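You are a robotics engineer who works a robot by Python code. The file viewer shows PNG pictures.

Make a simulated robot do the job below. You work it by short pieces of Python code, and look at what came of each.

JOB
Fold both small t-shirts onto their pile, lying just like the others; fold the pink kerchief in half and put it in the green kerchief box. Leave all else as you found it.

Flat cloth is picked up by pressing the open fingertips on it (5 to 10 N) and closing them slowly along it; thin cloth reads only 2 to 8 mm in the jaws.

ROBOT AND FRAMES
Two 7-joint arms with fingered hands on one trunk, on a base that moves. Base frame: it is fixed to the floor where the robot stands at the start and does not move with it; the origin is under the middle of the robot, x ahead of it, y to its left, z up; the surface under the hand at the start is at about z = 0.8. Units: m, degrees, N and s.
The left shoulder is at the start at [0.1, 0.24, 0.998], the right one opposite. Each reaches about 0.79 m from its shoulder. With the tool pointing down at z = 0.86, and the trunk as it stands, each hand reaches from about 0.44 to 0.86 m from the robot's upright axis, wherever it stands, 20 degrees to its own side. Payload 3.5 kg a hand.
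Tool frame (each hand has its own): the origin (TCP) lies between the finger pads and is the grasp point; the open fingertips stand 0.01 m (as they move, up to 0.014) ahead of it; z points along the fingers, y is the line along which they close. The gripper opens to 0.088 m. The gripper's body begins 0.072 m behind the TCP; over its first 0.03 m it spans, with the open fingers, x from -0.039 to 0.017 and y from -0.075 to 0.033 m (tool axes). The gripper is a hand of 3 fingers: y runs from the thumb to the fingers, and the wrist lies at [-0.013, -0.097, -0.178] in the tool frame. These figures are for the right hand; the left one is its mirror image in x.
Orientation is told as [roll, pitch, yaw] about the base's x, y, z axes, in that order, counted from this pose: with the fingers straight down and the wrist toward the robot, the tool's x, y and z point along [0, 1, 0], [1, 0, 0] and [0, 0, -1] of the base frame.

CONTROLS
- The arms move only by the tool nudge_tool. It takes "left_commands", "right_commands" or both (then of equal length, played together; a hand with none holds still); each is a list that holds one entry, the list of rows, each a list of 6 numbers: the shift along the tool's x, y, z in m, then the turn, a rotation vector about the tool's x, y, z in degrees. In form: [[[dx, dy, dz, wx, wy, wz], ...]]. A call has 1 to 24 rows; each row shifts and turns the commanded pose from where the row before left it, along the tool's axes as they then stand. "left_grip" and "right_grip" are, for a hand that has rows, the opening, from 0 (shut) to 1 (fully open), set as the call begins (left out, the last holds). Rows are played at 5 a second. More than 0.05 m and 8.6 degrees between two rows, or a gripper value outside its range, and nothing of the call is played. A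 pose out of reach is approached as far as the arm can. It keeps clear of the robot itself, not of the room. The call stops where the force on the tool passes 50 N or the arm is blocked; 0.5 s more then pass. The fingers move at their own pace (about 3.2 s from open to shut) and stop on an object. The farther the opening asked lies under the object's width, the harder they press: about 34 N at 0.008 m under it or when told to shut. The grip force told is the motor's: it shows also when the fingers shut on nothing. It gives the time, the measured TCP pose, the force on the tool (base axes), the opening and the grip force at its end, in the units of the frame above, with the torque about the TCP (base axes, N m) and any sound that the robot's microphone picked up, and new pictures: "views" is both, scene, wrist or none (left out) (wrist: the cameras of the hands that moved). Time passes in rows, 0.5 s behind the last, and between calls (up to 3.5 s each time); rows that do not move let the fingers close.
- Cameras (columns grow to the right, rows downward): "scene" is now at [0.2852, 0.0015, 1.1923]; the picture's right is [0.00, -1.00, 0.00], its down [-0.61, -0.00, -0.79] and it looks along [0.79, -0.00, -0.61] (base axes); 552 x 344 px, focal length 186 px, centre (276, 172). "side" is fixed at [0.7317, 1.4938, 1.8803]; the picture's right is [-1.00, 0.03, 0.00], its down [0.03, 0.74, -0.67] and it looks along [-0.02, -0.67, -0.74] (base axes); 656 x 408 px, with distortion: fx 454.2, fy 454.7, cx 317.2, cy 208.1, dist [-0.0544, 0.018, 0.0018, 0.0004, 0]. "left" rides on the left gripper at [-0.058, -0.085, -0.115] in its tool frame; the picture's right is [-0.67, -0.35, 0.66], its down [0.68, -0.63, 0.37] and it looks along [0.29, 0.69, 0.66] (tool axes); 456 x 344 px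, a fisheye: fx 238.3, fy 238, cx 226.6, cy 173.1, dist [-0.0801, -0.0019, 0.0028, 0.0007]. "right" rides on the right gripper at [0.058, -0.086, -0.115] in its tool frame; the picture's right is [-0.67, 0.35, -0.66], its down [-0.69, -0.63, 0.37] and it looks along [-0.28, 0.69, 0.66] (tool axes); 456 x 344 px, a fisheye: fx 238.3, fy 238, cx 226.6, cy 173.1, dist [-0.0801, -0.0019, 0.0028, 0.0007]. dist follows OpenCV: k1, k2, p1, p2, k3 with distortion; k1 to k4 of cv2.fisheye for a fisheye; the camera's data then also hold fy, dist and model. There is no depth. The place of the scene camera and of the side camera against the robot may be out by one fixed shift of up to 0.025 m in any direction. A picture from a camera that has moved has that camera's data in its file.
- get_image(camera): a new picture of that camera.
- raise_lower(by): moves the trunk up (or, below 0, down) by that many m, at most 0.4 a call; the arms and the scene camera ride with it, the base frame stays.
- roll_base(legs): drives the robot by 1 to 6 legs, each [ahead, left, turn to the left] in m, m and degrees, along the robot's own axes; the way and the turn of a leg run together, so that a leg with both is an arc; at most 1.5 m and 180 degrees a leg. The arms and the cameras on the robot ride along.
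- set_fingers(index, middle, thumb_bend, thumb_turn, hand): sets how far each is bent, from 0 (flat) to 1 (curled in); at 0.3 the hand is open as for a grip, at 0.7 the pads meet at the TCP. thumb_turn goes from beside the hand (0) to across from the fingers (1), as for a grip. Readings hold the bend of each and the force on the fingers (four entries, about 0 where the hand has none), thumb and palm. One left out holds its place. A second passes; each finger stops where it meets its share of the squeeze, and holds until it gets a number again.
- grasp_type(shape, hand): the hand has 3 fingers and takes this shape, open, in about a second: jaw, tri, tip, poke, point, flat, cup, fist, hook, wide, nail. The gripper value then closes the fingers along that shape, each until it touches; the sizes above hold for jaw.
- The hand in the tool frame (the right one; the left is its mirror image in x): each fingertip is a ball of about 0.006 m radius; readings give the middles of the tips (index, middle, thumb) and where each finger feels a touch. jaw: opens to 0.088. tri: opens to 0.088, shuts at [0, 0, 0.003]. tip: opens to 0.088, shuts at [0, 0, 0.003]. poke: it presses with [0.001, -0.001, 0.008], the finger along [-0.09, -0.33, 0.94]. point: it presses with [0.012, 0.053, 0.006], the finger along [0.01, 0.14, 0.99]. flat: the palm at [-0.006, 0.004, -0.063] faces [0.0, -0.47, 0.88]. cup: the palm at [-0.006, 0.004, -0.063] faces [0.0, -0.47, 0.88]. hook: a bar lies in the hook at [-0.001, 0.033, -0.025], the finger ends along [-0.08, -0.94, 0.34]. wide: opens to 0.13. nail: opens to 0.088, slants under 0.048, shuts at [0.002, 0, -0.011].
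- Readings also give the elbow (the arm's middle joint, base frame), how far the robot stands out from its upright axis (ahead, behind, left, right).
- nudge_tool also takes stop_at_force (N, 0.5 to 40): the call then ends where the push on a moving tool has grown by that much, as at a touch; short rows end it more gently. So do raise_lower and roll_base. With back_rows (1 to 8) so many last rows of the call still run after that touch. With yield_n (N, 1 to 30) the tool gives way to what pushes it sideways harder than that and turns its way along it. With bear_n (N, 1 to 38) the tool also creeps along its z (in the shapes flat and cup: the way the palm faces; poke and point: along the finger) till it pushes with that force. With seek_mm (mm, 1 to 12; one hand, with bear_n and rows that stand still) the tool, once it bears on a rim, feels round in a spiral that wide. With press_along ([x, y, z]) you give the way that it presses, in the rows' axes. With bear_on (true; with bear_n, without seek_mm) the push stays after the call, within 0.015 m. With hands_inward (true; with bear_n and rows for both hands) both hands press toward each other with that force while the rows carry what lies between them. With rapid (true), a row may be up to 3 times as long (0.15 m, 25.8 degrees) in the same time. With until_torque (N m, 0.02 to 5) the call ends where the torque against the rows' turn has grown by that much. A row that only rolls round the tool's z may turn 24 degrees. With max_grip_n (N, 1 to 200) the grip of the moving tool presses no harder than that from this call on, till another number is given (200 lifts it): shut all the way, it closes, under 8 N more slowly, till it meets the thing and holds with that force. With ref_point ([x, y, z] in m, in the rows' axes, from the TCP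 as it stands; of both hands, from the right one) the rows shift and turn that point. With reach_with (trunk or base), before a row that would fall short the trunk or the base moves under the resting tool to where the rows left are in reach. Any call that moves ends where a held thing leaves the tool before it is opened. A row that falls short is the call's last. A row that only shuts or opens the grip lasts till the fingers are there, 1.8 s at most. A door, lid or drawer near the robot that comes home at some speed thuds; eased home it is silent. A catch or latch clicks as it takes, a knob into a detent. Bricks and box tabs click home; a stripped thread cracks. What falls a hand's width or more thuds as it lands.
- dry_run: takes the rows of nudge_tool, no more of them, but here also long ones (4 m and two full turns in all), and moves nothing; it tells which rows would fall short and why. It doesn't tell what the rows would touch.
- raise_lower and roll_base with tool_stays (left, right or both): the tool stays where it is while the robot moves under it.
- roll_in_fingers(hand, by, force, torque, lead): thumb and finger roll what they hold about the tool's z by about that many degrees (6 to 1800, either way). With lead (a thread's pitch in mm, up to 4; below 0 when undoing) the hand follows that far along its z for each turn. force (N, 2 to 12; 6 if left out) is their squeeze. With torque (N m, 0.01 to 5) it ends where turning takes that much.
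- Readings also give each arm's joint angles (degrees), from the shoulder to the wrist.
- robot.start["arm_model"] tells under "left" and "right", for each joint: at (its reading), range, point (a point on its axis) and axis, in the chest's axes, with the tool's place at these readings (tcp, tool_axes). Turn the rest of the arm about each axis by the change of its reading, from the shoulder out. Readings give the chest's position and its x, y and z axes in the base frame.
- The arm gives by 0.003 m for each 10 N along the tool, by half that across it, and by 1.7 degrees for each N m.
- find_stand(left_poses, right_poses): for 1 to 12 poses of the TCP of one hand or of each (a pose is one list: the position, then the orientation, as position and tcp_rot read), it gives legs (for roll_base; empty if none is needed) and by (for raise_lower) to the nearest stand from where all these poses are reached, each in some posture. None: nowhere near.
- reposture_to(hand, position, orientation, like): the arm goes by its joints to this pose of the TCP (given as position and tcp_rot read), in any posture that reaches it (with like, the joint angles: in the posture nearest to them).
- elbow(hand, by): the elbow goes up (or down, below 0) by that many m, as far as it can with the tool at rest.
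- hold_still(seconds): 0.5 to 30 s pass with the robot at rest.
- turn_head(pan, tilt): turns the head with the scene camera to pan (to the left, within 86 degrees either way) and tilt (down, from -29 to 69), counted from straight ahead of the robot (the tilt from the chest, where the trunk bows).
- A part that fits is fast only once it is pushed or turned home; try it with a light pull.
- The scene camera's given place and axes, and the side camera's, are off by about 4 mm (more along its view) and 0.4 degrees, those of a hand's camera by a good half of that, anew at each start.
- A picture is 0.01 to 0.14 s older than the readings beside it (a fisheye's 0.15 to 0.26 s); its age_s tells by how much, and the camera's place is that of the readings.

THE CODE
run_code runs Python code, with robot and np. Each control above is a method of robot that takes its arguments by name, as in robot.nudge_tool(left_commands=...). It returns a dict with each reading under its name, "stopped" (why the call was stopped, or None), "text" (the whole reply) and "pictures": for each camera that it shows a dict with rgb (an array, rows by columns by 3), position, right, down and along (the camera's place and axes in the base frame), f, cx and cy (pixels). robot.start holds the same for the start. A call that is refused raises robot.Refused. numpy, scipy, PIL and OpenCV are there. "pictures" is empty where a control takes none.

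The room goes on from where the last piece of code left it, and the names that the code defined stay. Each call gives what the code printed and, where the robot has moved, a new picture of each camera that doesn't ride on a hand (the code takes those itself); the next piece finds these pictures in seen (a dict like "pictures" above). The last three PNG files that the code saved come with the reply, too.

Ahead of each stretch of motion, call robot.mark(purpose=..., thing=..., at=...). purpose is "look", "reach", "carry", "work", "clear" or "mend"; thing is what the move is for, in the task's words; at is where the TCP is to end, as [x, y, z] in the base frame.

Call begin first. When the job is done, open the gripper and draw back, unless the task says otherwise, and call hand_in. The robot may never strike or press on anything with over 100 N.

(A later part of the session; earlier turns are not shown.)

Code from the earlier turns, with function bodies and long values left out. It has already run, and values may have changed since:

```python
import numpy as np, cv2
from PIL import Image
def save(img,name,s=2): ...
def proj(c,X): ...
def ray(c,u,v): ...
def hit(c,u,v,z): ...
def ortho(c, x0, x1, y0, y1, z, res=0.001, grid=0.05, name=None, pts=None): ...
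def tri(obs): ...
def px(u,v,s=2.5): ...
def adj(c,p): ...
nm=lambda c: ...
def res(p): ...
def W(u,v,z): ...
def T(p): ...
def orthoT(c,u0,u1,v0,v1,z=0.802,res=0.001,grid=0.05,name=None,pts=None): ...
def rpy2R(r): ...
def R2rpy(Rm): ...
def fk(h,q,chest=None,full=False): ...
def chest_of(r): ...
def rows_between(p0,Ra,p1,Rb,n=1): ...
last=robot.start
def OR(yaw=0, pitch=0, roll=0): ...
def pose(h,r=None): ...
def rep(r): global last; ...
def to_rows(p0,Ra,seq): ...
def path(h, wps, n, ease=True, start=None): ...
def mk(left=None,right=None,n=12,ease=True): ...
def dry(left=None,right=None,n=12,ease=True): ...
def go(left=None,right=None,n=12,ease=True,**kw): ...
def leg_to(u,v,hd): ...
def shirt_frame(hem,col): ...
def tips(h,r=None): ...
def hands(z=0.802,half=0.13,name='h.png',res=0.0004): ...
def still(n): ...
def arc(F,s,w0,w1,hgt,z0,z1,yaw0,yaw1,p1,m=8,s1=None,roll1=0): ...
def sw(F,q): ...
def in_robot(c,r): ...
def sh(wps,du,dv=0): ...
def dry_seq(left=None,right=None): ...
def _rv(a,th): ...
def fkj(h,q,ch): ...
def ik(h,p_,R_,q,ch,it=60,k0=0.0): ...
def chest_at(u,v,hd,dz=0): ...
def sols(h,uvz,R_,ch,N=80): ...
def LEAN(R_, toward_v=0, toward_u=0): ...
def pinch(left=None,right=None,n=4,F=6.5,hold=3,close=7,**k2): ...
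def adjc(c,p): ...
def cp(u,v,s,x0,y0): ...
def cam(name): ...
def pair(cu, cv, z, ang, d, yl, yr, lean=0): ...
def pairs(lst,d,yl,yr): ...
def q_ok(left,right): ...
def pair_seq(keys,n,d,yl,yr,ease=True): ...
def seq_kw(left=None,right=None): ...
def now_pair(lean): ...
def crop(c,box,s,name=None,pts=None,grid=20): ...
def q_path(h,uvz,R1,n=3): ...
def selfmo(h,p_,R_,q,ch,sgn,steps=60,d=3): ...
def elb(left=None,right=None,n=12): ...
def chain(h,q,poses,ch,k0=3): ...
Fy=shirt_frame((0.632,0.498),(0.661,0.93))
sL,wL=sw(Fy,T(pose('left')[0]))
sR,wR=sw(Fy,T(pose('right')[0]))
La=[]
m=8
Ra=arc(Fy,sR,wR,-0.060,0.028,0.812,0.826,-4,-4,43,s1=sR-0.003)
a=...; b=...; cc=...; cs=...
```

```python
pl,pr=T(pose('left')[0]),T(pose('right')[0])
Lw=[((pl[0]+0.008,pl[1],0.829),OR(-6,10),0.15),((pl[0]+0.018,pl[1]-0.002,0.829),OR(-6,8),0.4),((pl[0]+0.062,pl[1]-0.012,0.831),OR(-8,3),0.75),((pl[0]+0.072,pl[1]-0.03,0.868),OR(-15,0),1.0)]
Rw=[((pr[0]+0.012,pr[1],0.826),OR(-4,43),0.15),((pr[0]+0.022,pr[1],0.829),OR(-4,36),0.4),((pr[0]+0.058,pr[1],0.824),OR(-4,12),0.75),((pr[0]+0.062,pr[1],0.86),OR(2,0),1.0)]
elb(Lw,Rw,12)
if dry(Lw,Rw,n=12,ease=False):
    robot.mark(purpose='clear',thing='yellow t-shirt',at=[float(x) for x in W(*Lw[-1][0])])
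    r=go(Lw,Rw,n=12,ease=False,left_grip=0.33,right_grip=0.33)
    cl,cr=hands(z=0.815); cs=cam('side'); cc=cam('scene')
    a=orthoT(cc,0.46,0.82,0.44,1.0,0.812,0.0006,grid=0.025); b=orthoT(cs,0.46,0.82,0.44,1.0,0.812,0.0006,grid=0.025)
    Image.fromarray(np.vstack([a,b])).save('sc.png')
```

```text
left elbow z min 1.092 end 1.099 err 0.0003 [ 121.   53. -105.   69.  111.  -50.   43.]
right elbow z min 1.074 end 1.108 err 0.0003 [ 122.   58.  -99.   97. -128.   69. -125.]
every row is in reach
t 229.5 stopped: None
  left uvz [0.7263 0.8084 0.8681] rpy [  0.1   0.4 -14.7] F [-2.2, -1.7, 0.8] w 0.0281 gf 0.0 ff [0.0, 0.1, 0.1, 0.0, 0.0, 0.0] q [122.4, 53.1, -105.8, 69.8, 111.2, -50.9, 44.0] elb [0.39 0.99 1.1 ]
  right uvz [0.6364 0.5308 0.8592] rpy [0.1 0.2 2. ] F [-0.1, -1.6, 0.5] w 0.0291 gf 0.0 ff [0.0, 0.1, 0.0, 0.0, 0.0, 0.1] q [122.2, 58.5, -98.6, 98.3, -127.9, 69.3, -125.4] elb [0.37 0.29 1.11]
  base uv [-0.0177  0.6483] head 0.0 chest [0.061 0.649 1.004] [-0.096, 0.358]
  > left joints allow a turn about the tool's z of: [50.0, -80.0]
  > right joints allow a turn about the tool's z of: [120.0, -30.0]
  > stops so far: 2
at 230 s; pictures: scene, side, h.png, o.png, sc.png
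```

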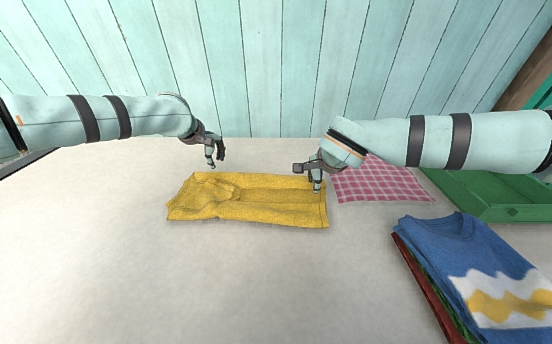

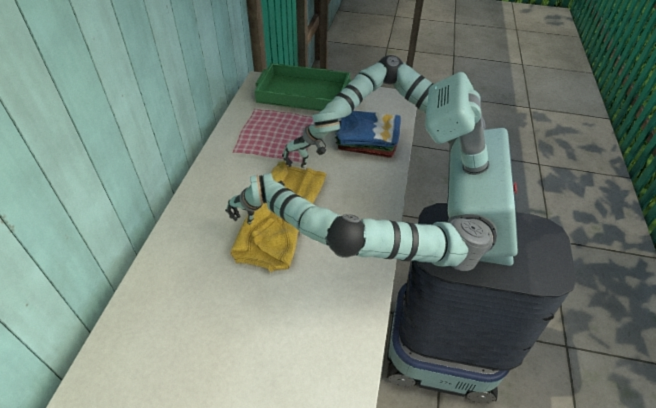

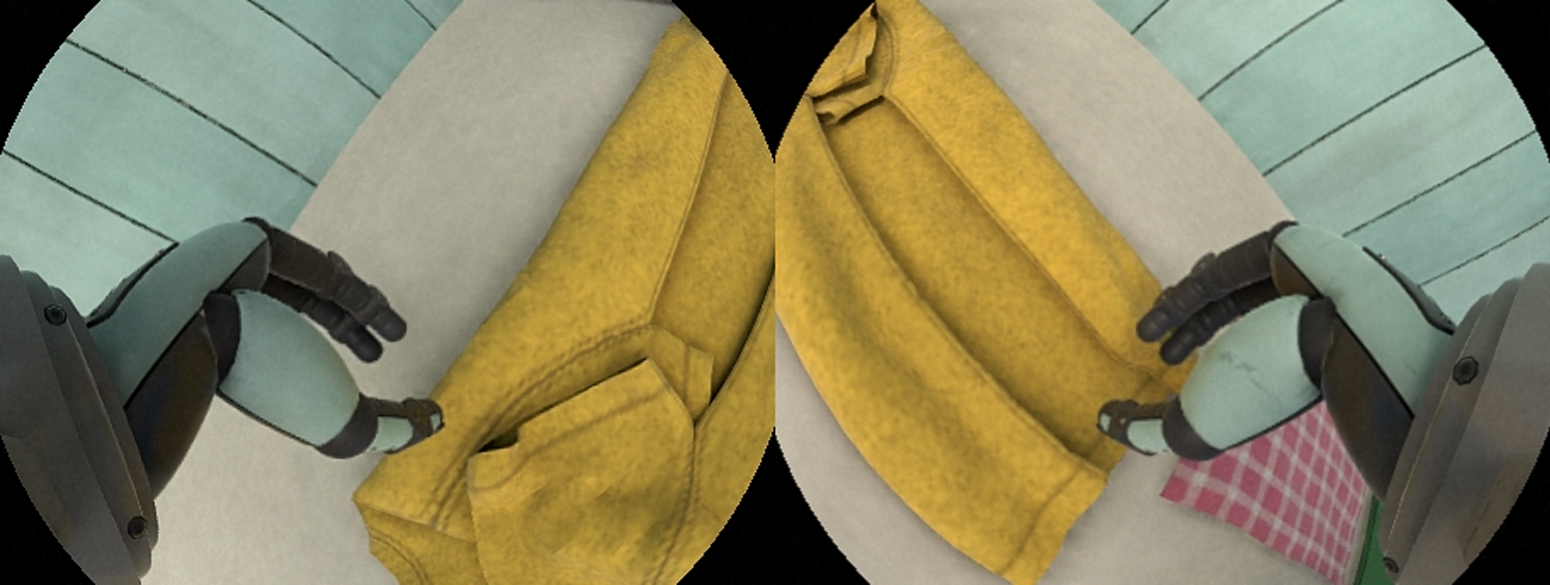

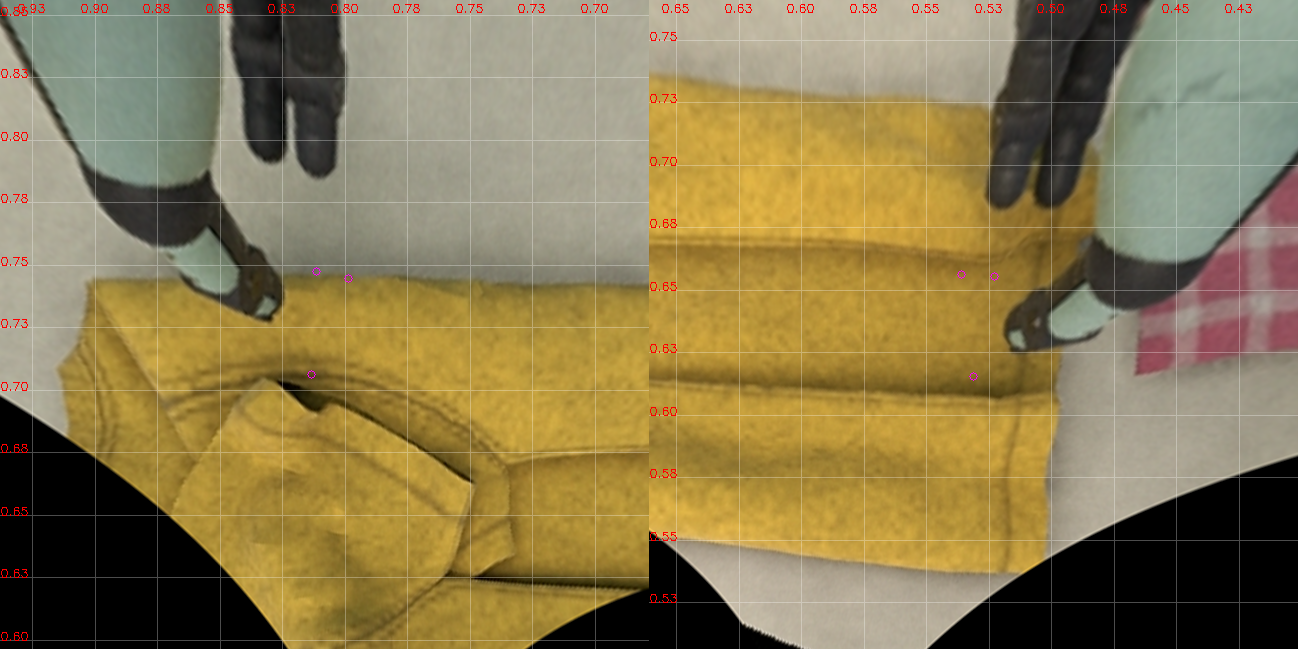

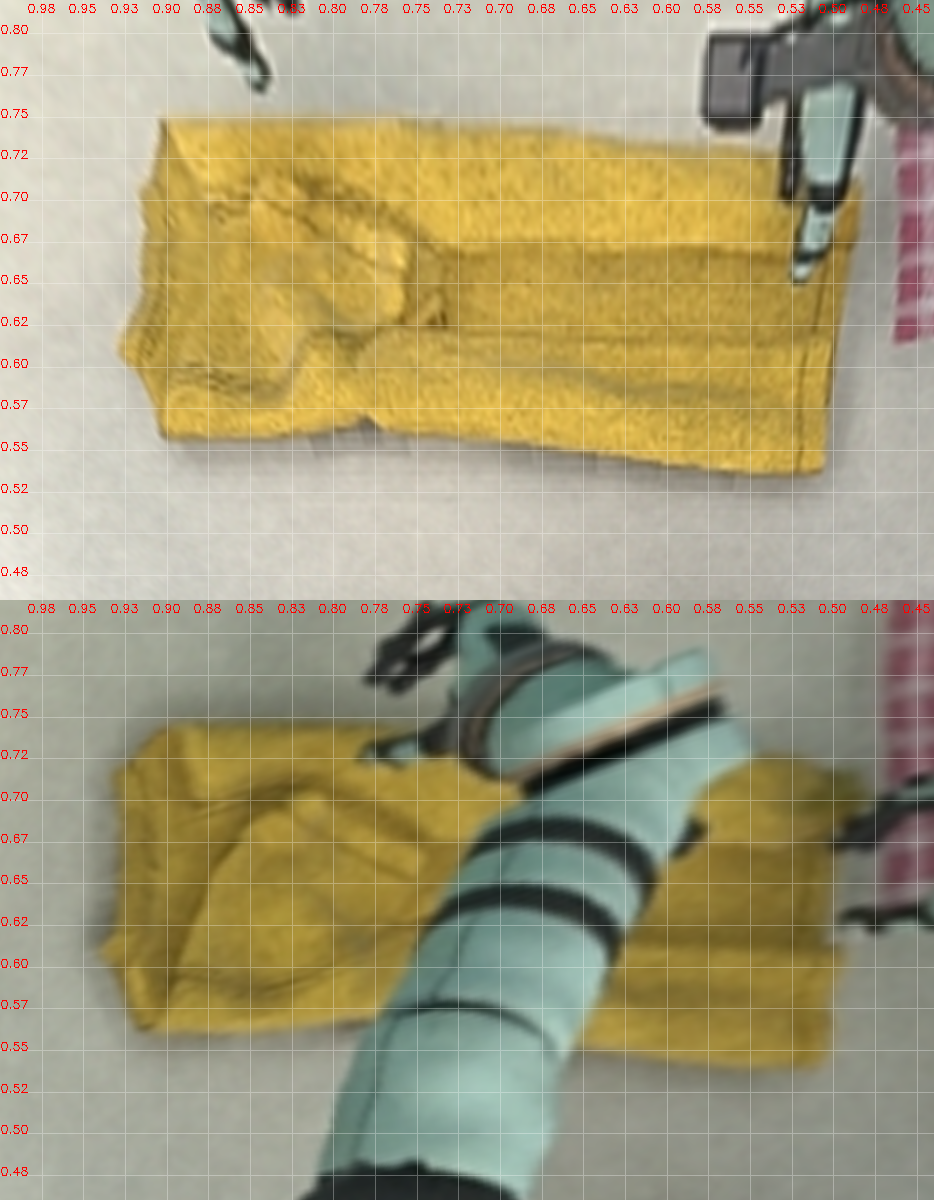

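```python
robot.mark(purpose='reach',thing='yellow t-shirt',at=[float(x) for x in W(0.69,0.517,0.81)])
r=rep(robot.roll_base(legs=[leg_to(0.018,0.56,0)]))
Lw=[((0.725,0.61,0.875),OR(-52)),((0.69,0.518,0.85),OR(-88))]
Rw=[((0.60,0.495,0.868),OR(20)),((0.566,0.526,0.85),OR(38))]
elb(Lw,Rw,12)
if dry(Lw,Rw,n=12):
    r=go(Lw,Rw,n=12)
    cl,cr=hands(z=0.812,half=0.1,res=0.0003); cs=cam('side'); cc=cam('scene')
    a=orthoT(cc,0.46,0.82,0.44,1.0,0.812,0.0006,grid=0.025); b=orthoT(cs,0.46,0.82,0.44,1.0,0.812,0.0006,grid=0.025)
    Image.fromarray(np.vstack([a,b])).save('sc.png')
```

```text
t 231.2 stopped: None
  left uvz [0.7615 0.7224 0.8686] rpy [  0.1   0.4 -14.6] F [-1.0, -1.7, -1.6] w 0.0281 gf 0.1 ff [0.0, 0.1, 0.1, 0.0, 0.0, 0.0] q [122.5, 53.1, -105.9, 69.9, 111.1, -50.9, 44.1] elb [0.42 0.9  1.1 ]
  right uvz [0.672  0.4444 0.8598] rpy [0.1 0.2 2.1] F [0.7, 0.7, -0.2] w 0.0291 gf 0.1 ff [0.0, 0.0, 0.0, 0.0, 0.2, 0.0] q [122.2, 58.6, -98.6, 98.3, -127.8, 69.4, -125.4] elb [0.41 0.2  1.11]
  base uv [0.0217 0.5621] head 0.2 chest [0.097 0.562 1.004] [-0.096, 0.359]
  > stops so far: 2
left elbow z min 1.022 end 1.022 err 0.0000 [110.  25. -75.  40. 145. -80. -32.]
right elbow z min 1.104 end 1.104 err 0.0003 [ 121.   59.  -95.  115. -123.   56. -139.]
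every row is in reach
t 234.9 stopped: None
  left uvz [0.69   0.5179 0.8498] rpy [  0.1   0.1 -88. ] F [-1.6, -1.7, 1.0] w 0.0281 gf 0.0 ff [0.1, 0.0, 0.0, 0.0, 0.0, 0.0] q [109.9, 25.6, -73.4, 42.6, 142.3, -79.9, -30.4] elb [0.46 0.78 1.02]
  right uvz [0.5663 0.5254 0.8498] rpy [ 0.1  0.1 37.9] F [-0.4, 0.6, 0.4] w 0.0291 gf 0.0 ff [0.0, 0.0, 0.1, 0.0, 0.0, 0.1] q [120.6, 59.8, -94.4, 115.9, -123.5, 56.4, -138.8] elb [0.41 0.19 1.11]
  base uv [0.0216 0.5623] head 0.2 chest [0.097 0.561 1.005] [-0.096, 0.359]
  > left joints allow a turn about the tool's z of: [10.0, -110.0]
  > right joints allow a turn about the tool's z of: [130.0, -20.0]
  > stops so far: 2
at 235 s; pictures: scene, side, h.png, o.png, sc.png
```

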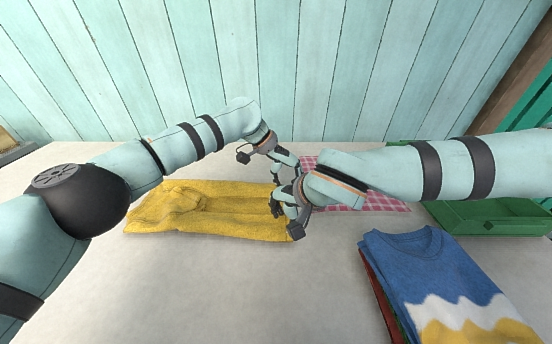

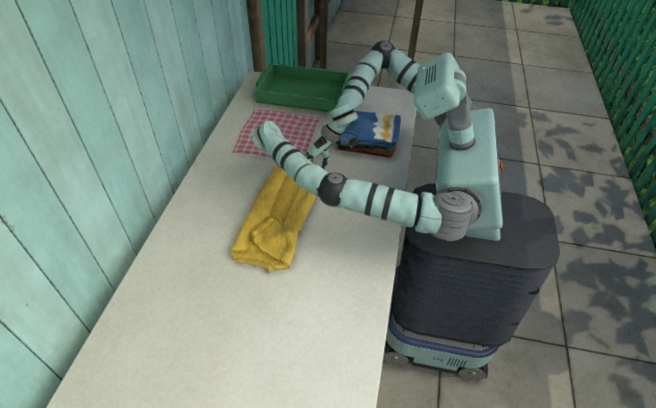

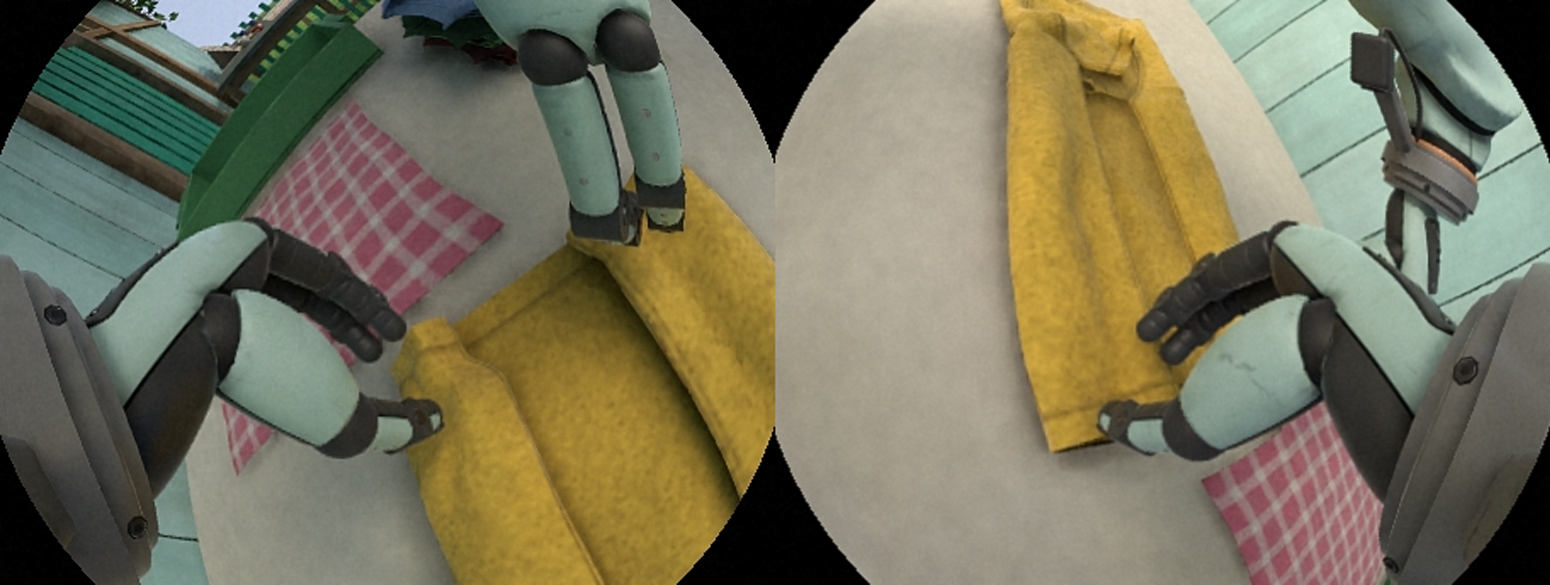

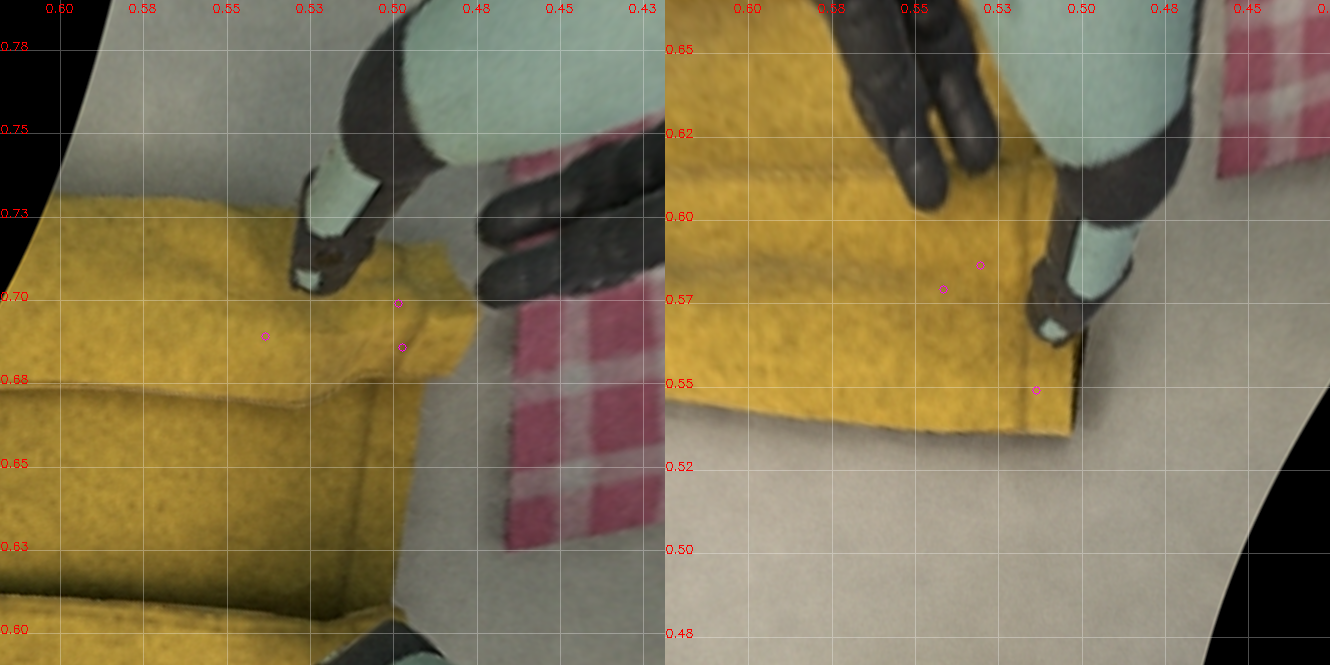

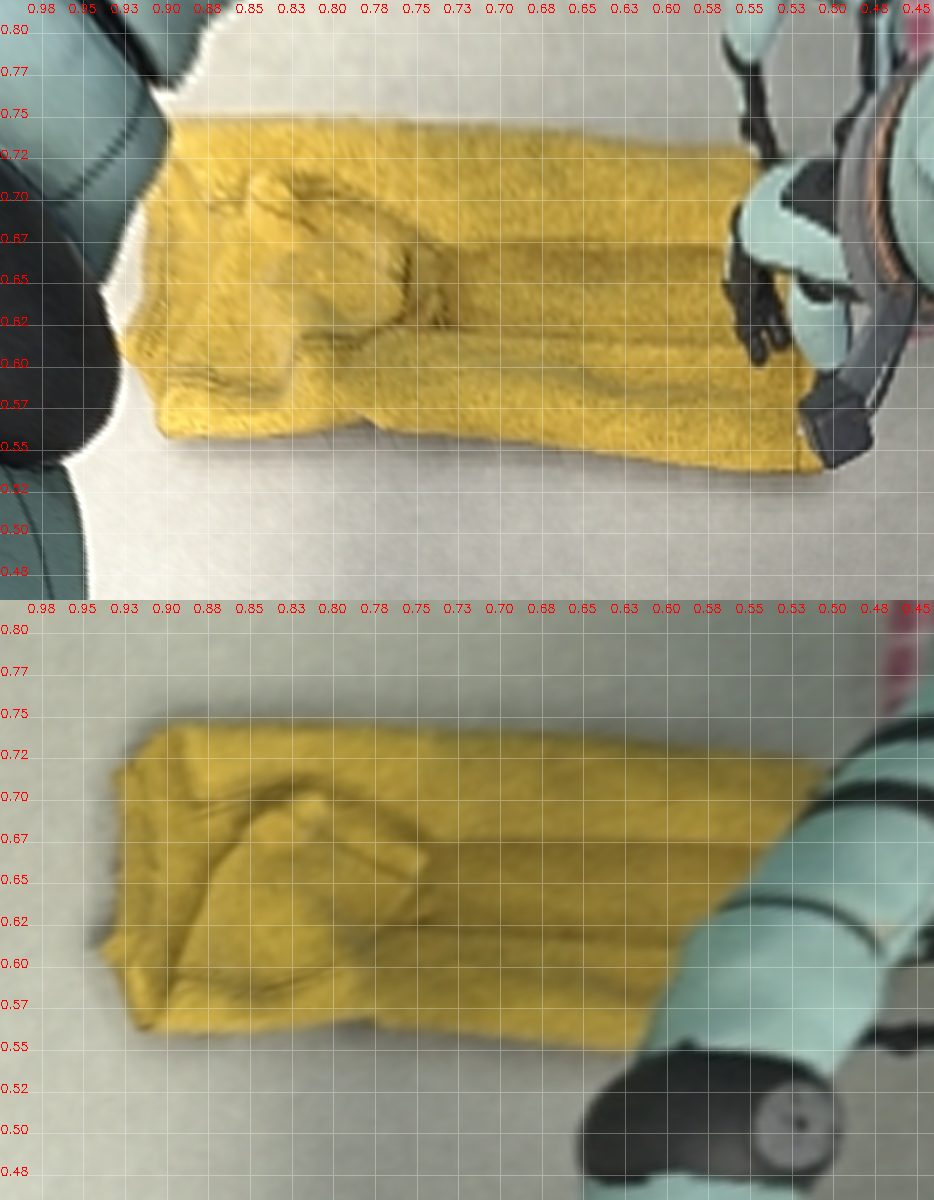

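```python
r=pinch([((0.692,0.519,0.817),OR(-88))],[((0.566,0.526,0.816),OR(38))],n=3,F=7,hold=4,close=7,max_grip_n=14)
cl,cr=hands(z=0.81,half=0.1,res=0.0003)
print(last['left_fingertips'],last['right_fingertips'])
cs=cam('side'); cc=cam('scene')
a=orthoT(cc,0.46,0.82,0.44,1.0,0.812,0.0006,grid=0.025); b=orthoT(cs,0.46,0.82,0.44,1.0,0.812,0.0006,grid=0.025)
Image.fromarray(np.vstack([a,b])).save('sc.png')
```

```text
t 236.7 stopped: None
  left uvz [0.692  0.5186 0.8157] rpy [  0.1   0.1 -87.9] F [-2.4, -1.3, 1.9] w 0.0281 gf 0.0 ff [0.1, 0.0, 0.1, 0.0, 0.0, 0.1] q [106.6, 24.0, -72.9, 41.2, 139.9, -77.5, -33.4] elb [0.46 0.78 1.  ]
  right uvz [0.5661 0.5258 0.8151] rpy [ 0.1  0.1 37.9] F [0.3, 0.8, 3.4] w 0.0291 gf 0.0 ff [0.1, 0.0, 0.0, 0.0, 0.1, 0.1] q [116.5, 58.0, -95.7, 115.8, -129.8, 54.7, -134.7] elb [0.42 0.2  1.09]
  base uv [0.0216 0.5623] head 0.2 chest [0.096 0.561 1.005] [-0.096, 0.359]
  > left joints allow a turn about the tool's z of: [10.0, -110.0]
  > right joints allow a turn about the tool's z of: [130.0, -20.0]
  > stops so far: 2
t 237.8 stopped: None
  left uvz [0.6919 0.5189 0.8128] rpy [  0.1   0.  -87.9] F [-2.6, -2.1, 4.5] w 0.0301 gf 0.1 ff [0.0, 0.0, 0.1, 0.0, 0.2, 0.0] q [106.2, 23.8, -72.8, 41.0, 139.7, -77.3, -33.8] elb [0.46 0.77 1.  ]
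  right uvz [0.5659 0.5259 0.8135] rpy [ 0.1  0.1 37.9] F [1.2, 1.6, 5.2] w 0.029 gf 0.1 ff [0.0, 0.0, 0.1, 0.0, 0.0, 0.1] q [116.3, 57.9, -95.7, 115.8, -130.1, 54.6, -134.5] elb [0.42 0.2  1.08]
  base uv [0.0216 0.5623] head 0.2 chest [0.096 0.561 1.005] [-0.096, 0.359]
  > left joints allow a turn about the tool's z of: [10.0, -110.0]
  > right joints allow a turn about the tool's z of: [130.0, -20.0]
  > stops so far: 2
left tips [[0.6877, 0.4972, 0.8096], [0.7018, 0.4972, 0.8094], [0.691, 0.5394, 0.8098]]
right tips [[0.579, 0.5421, 0.8114], [0.5861, 0.531, 0.8109], [0.5486, 0.5142, 0.8111]]
t 241.3 stopped: None
  left uvz [0.6923 0.5191 0.8137] rpy [  0.2   0.1 -87.9] F [-1.7, -1.5, 6.3] w 0.0 gf 14.0 ff [0.1, 0.0, 0.1, 0.1, 0.1, 0.1] q [106.3, 23.8, -72.8, 40.7, 139.7, -77.5, -33.8] elb [0.46 0.77 1.  ]
  right uvz [0.5662 0.526  0.8138] rpy [-0.   0.1 37.9] F [-0.5, 0.5, 7.1] w 0.0 gf 13.9 ff [0.1, 0.0, 0.0, 0.0, 0.1, 0.0] q [116.3, 57.8, -95.7, 115.7, -130.1, 54.6, -134.6] elb [0.42 0.2  1.08]
  base uv [0.0216 0.5623] head 0.2 chest [0.096 0.561 1.005] [-0.096, 0.359]
  > left joints allow a turn about the tool's z of: [10.0, -110.0]
  > right joints allow a turn about the tool's z of: [130.0, -20.0]
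  > stops so far: 2
[[-0.0078, 0.0027, 0.004], [0.007, 0.0045, 0.0059], [-0.0017, -0.0077, 0.0043]] [[0.0071, 0.0024, 0.0028], [-0.0088, 0.002, 0.0042], [0.0005, -0.009, 0.0037]]
at 241 s; pictures: scene, side, h.png, o.png, sc.png
```

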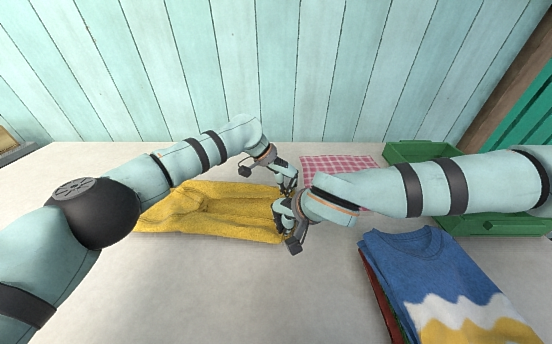

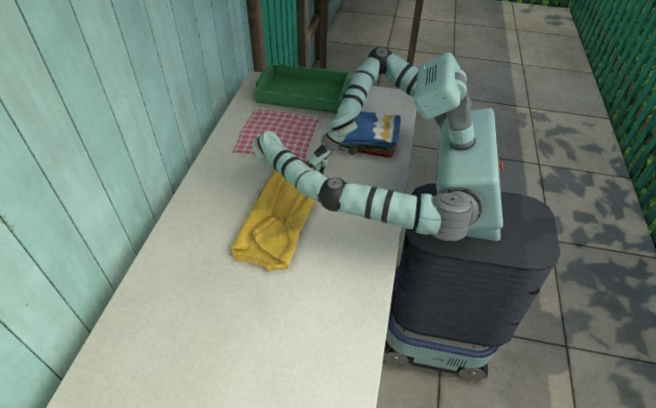

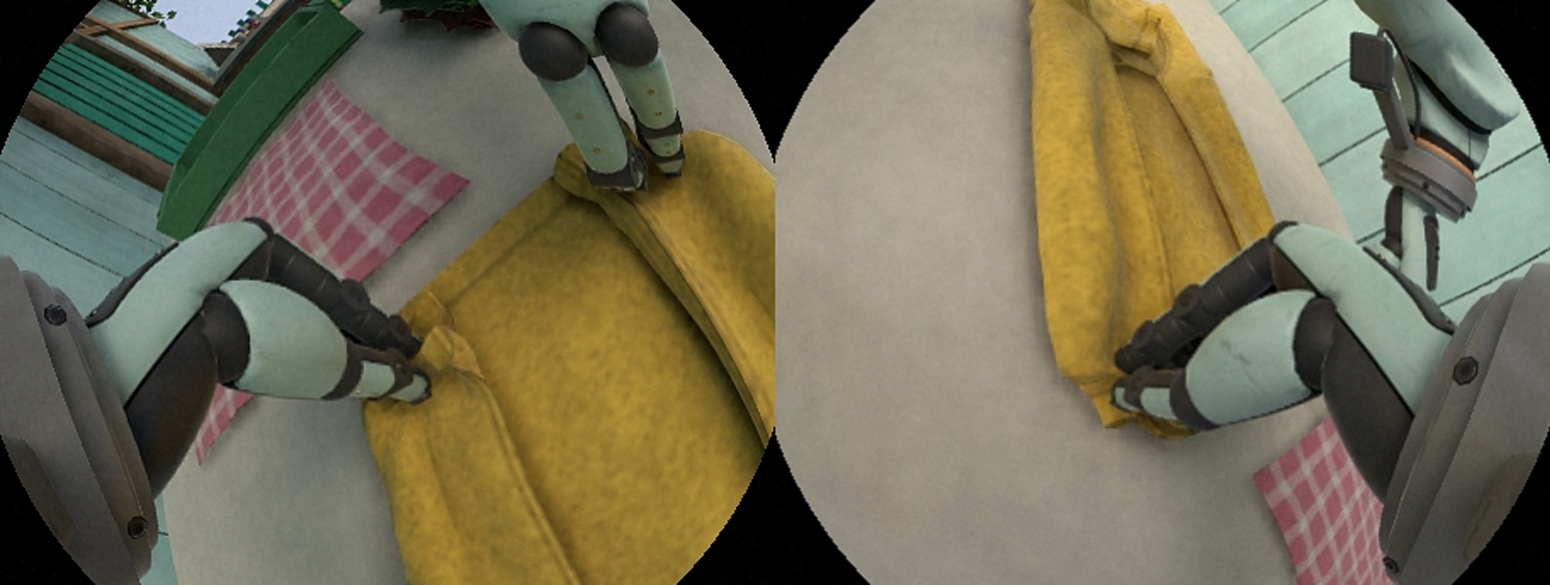

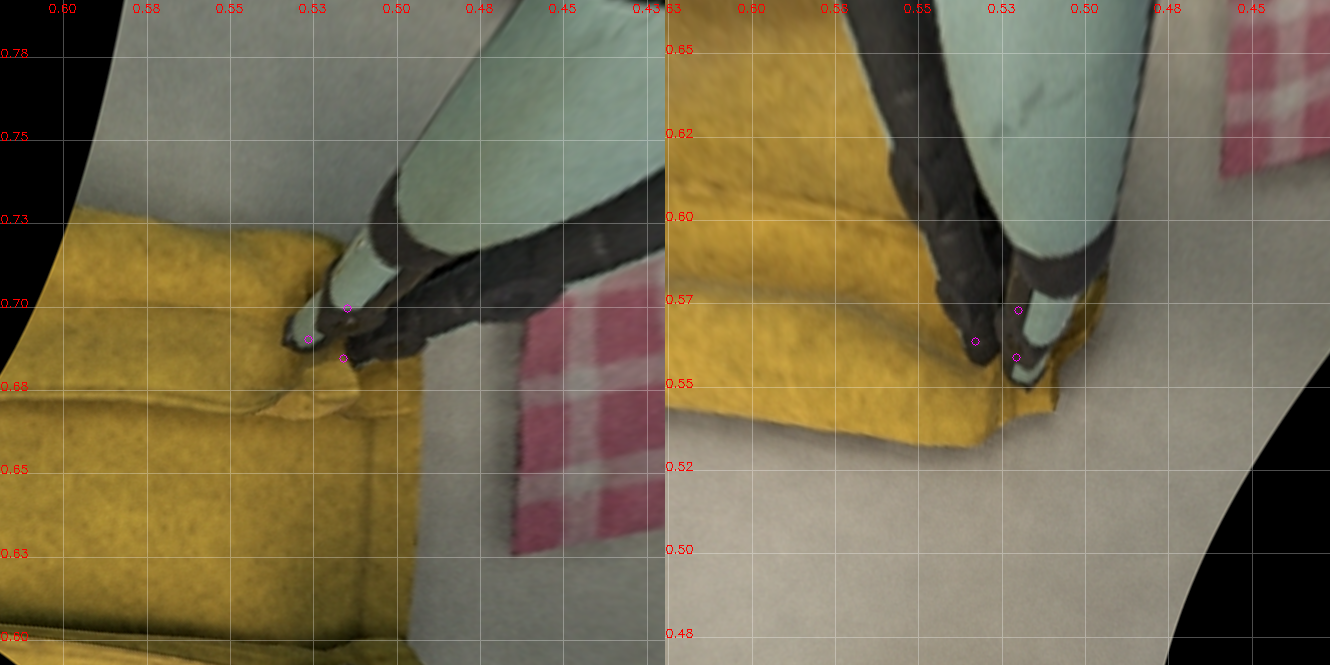

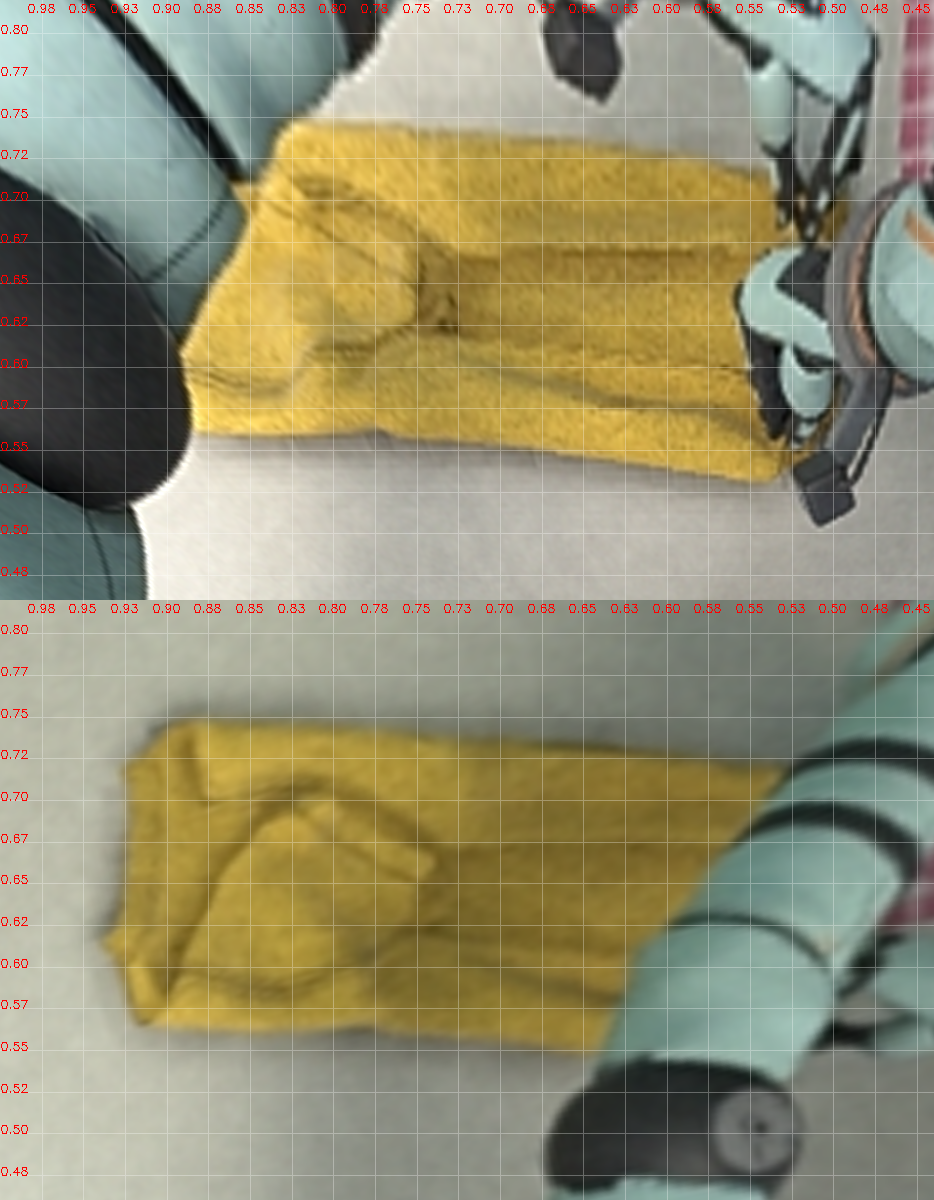

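```python
Lw=[((0.694,0.54,0.875),OR(-88)),((0.70,0.62,0.945),LEAN(OR(-88),10))]
Rw=[((0.568,0.547,0.878),OR(38)),((0.574,0.63,0.953),LEAN(OR(38),10))]
elb(Lw,Rw,8)
if dry(Lw,Rw,n=8):
    robot.mark(purpose='work',thing='yellow t-shirt',at=[float(x) for x in W(0.719,0.857,0.85)])
    r=go(Lw,Rw,n=8)
    cl,cr=hands(z=0.81,half=0.1,res=0.0003); cs=cam('side'); cc=cam('scene')
    crop(cs,(205,100,385,300),5,'si.png',grid=10)
```

```text
left elbow z min 1.006 end 1.047 err 0.0003 [109.  41. -64.  46. 154. -92. -32.]
right elbow z min 1.091 end 1.168 err 0.0000 [ 137.   37.  -93.   90. -107.   74. -156.]
every row is in reach
t 243.8 stopped: None
  left uvz [0.6997 0.6206 0.9418] rpy [ -0.4 -10.2 -87.9] F [-1.4, -0.2, 0.1] w 0.0 gf 13.4 ff [0.0, 0.0, 0.0, 0.1, 0.1, 0.1] q [105.0, 39.9, -51.8, 48.8, 145.3, -96.2, -26.4] elb [0.45 0.86 1.03]
  right uvz [0.5732 0.6311 0.9505] rpy [-7.9  5.9 37.5] F [0.2, 1.3, 2.0] w 0.0 gf 13.8 ff [0.0, 0.0, 0.0, 0.1, 0.0, 0.1] q [137.5, 38.1, -92.0, 92.1, -108.4, 74.9, -154.5] elb [0.41 0.32 1.17]
  base uv [0.0216 0.5623] head 0.2 chest [0.097 0.562 1.004] [-0.096, 0.359]
  > left joints allow a turn about the tool's z of: [10.0, -160.0]
  > right joints allow a turn about the tool's z of: [80.0, -10.0]
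  > stops so far: 2
at 244 s; pictures: scene, side, h.png, o.png, si.png
```

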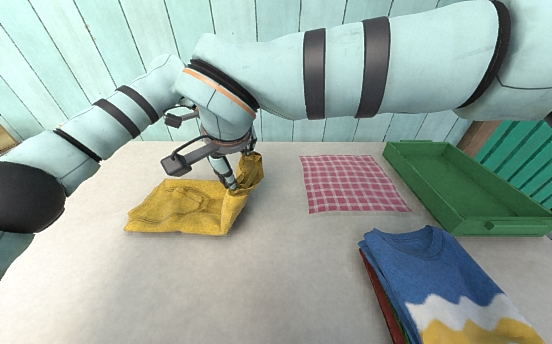

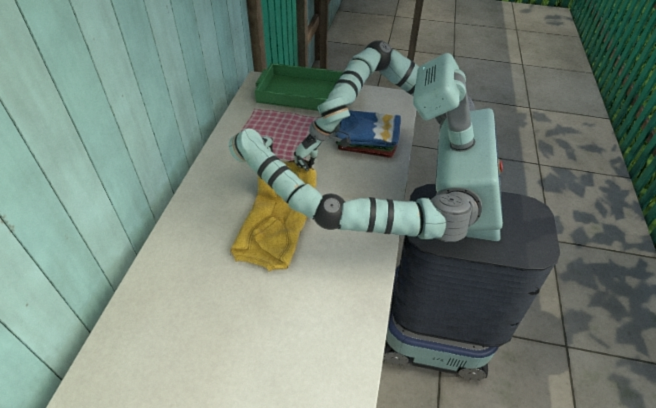

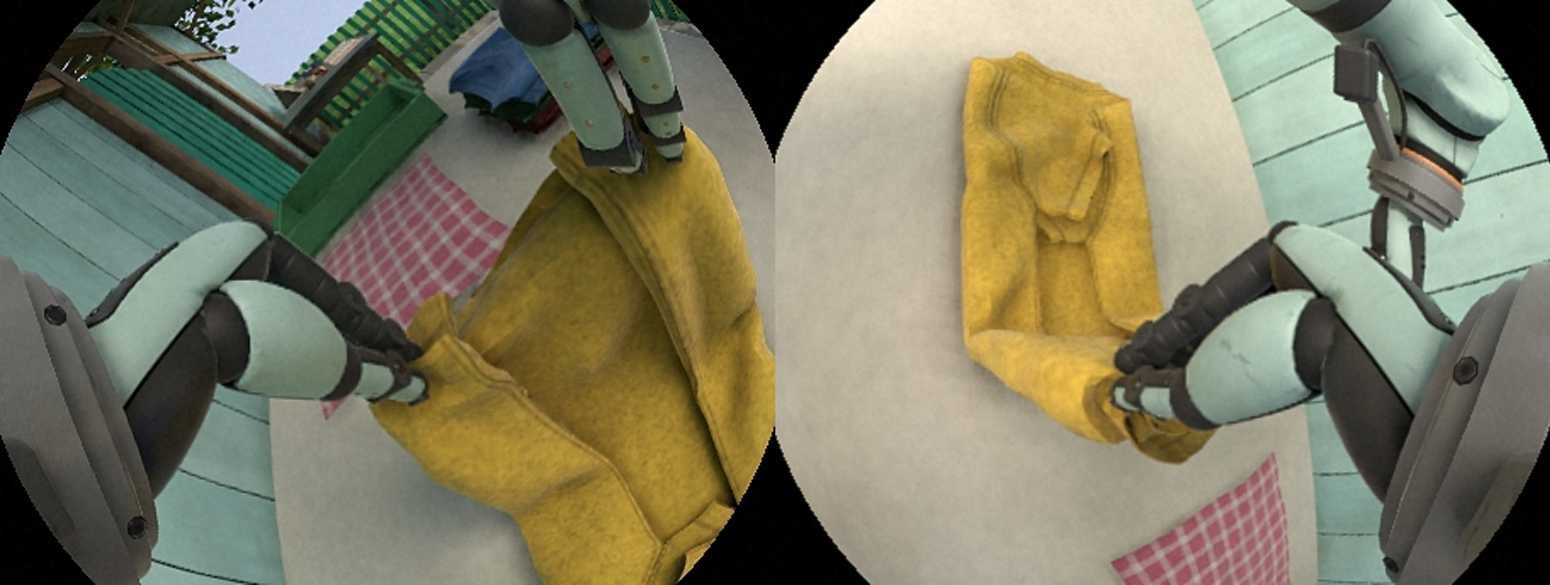

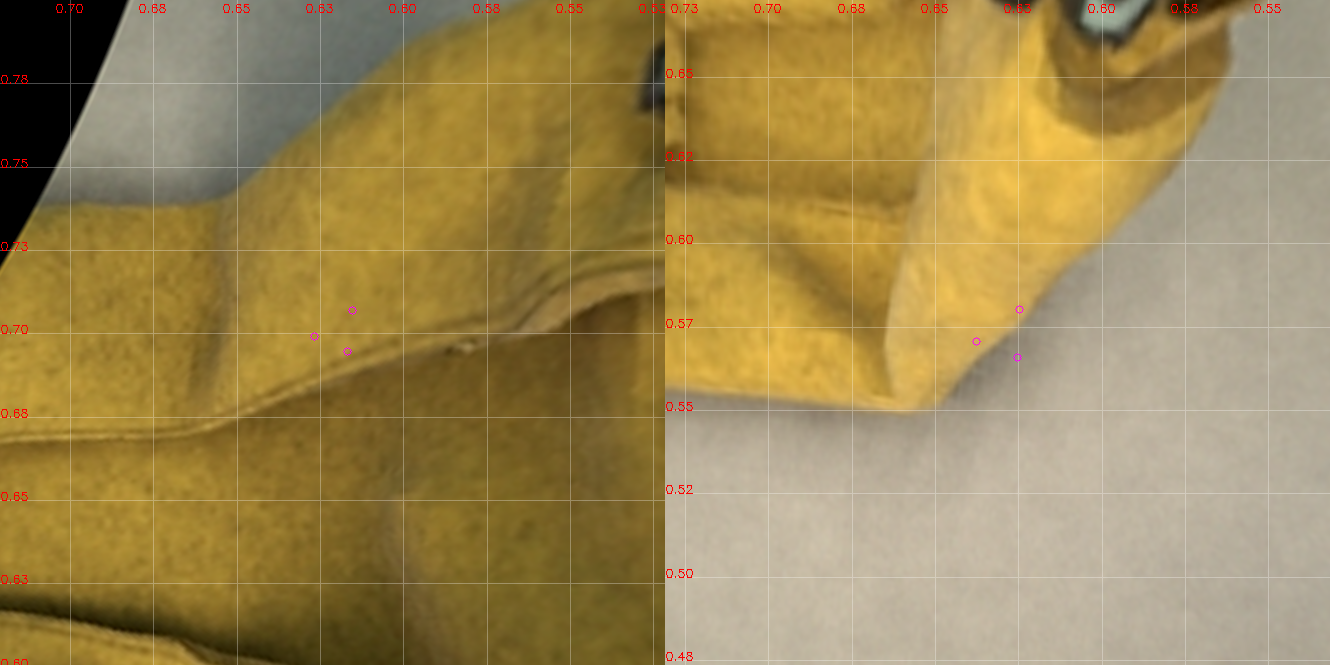

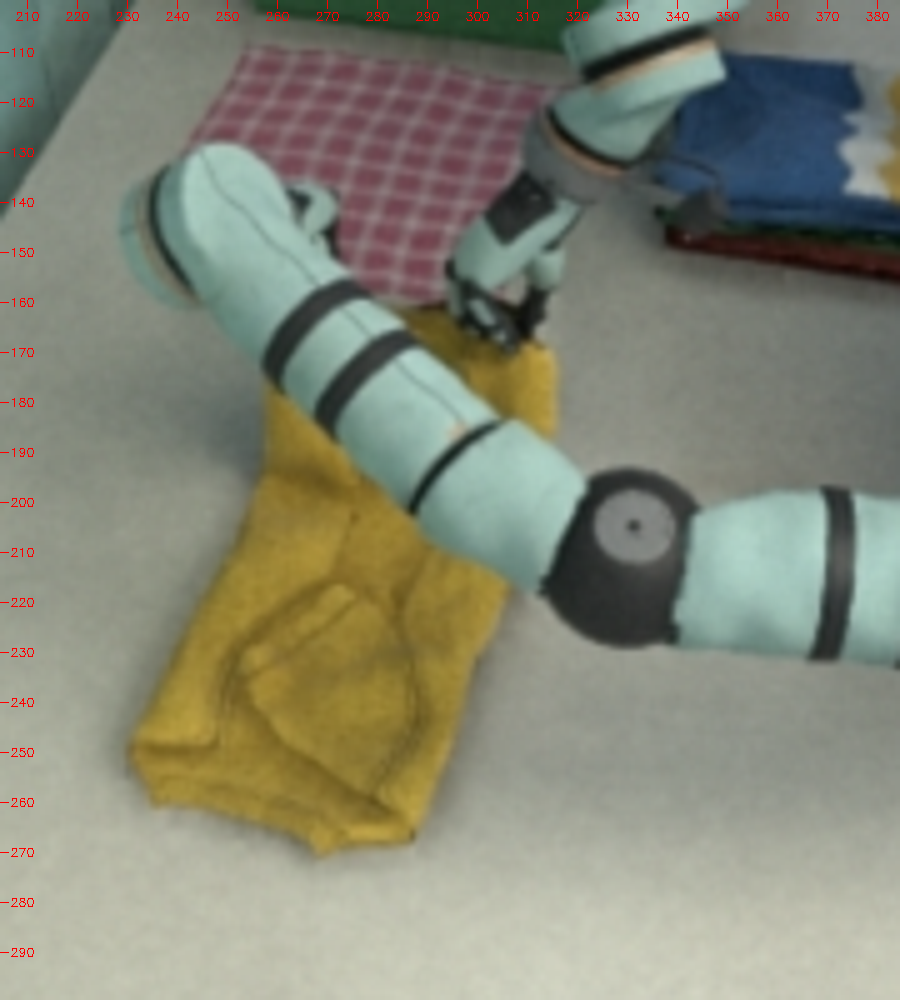

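```python
r=rep(robot.roll_base(legs=[leg_to(0.02,0.72,0)]))
Lw=[((0.712,0.828,0.905),LEAN(OR(-88),20)),((0.718,0.857,0.85),LEAN(OR(-88),28))]
Rw=[((0.587,0.843,0.91),LEAN(OR(38),20)),((0.593,0.874,0.85),LEAN(OR(38),28))]
elb(Lw,Rw,7)
if dry(Lw,Rw,n=7):
    r=go(Lw,Rw,n=7)
    cl,cr=hands(z=0.83,half=0.13); cs=cam('side'); cc=cam('scene')
    a=orthoT(cc,0.48,0.82,0.62,1.02,0.82,0.0005,grid=0.025); b=orthoT(cs,0.48,0.82,0.62,1.02,0.82,0.0005,grid=0.025)
    Image.fromarray(np.hstack([a,b])).save('sc.png')
```

```text
t 245.8 stopped: None
  left uvz [0.6992 0.7726 0.9416] rpy [ -0.5 -10.2 -88.1] F [-1.4, -0.5, 0.9] w 0.0 gf 14.0 ff [0.1, 0.0, 0.0, 0.0, 0.0, 0.0] q [105.0, 39.8, -51.8, 48.8, 145.2, -96.1, -26.4] elb [0.45 1.01 1.03]
  right uvz [0.5721 0.7841 0.9508] rpy [-7.9  5.9 37.3] F [-0.1, -0.5, 1.2] w 0.0 gf 13.7 ff [0.0, 0.1, 0.0, 0.0, 0.0, 0.0] q [137.6, 38.1, -91.9, 92.2, -108.4, 74.9, -154.5] elb [0.41 0.47 1.17]
  base uv [0.0204 0.7205] head 0.0 chest [0.096 0.717 1.004] [-0.096, 0.358]
  > stops so far: 2
left elbow z min 0.954 end 0.954 err 0.0000 [  89.   40.  -40.   34.  157. -100.  -50.]
right elbow z min 1.099 end 1.099 err 0.0001 [ 136.    2. -106.   52. -102.   81. -171.]
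right hand would fall short: row 6, 7 (row 6: the arm would meet the robot's body; short by 0.01 m and 1.0 degrees; another posture of the arm reaches the last pose; with reach_with the robot looks for a place from which the rows are in reach)
at 246 s; pictures: scene, side
```

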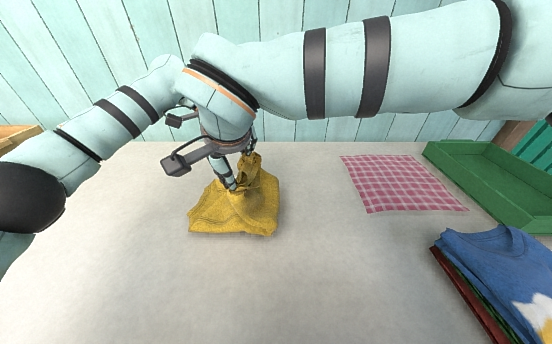

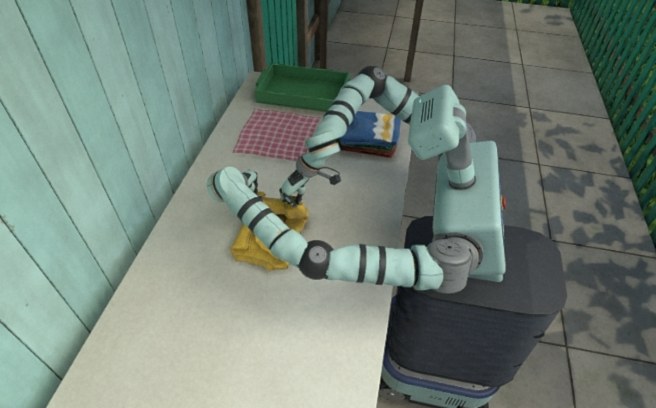

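```python
for ln,yw in[(22,38),(20,30),(24,25),(15,38)]:
    Lw=[((0.712,0.828,0.905),LEAN(OR(-88),20)),((0.718,0.857,0.85),LEAN(OR(-88),26)),((0.721,0.905,0.845),LEAN(OR(-88),5))]
    Rw=[((0.587,0.843,0.91),LEAN(OR(38),16)),((0.593,0.874,0.85),LEAN(OR(yw),ln)),((0.596,0.92,0.845),LEAN(OR(yw),0))]
    print(ln,yw); elb(Lw,Rw,12); dry(Lw,Rw,n=12)
```

```text
22 38
left elbow z min 0.957 end 0.990 err 0.0002 [  97.   43.  -51.   35.  146. -105.  -43.]
right elbow z min 1.073 end 1.073 err 0.0003 [ 125.   13.  -92.   67. -115.   60. -145.]
every row is in reach
20 30
left elbow z min 0.957 end 0.990 err 0.0002 [  97.   43.  -51.   35.  146. -105.  -43.]
right elbow z min 1.079 end 1.079 err 0.0003 [ 127.   11.  -94.   66. -118.   64. -136.]
every row is in reach
24 25
left elbow z min 0.957 end 0.990 err 0.0002 [  97.   43.  -51.   35.  146. -105.  -43.]
right elbow z min 1.083 end 1.083 err 0.0003 [ 128.   10.  -95.   66. -119.   66. -131.]
every row is in reach
15 38
left elbow z min 0.957 end 0.990 err 0.0002 [  97.   43.  -51.   35.  146. -105.  -43.]
right elbow z min 1.072 end 1.072 err 0.0003 [ 125.   13.  -91.   67. -115.   60. -145.]
every row is in reach
at 246 s; pictures: scene, side
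```

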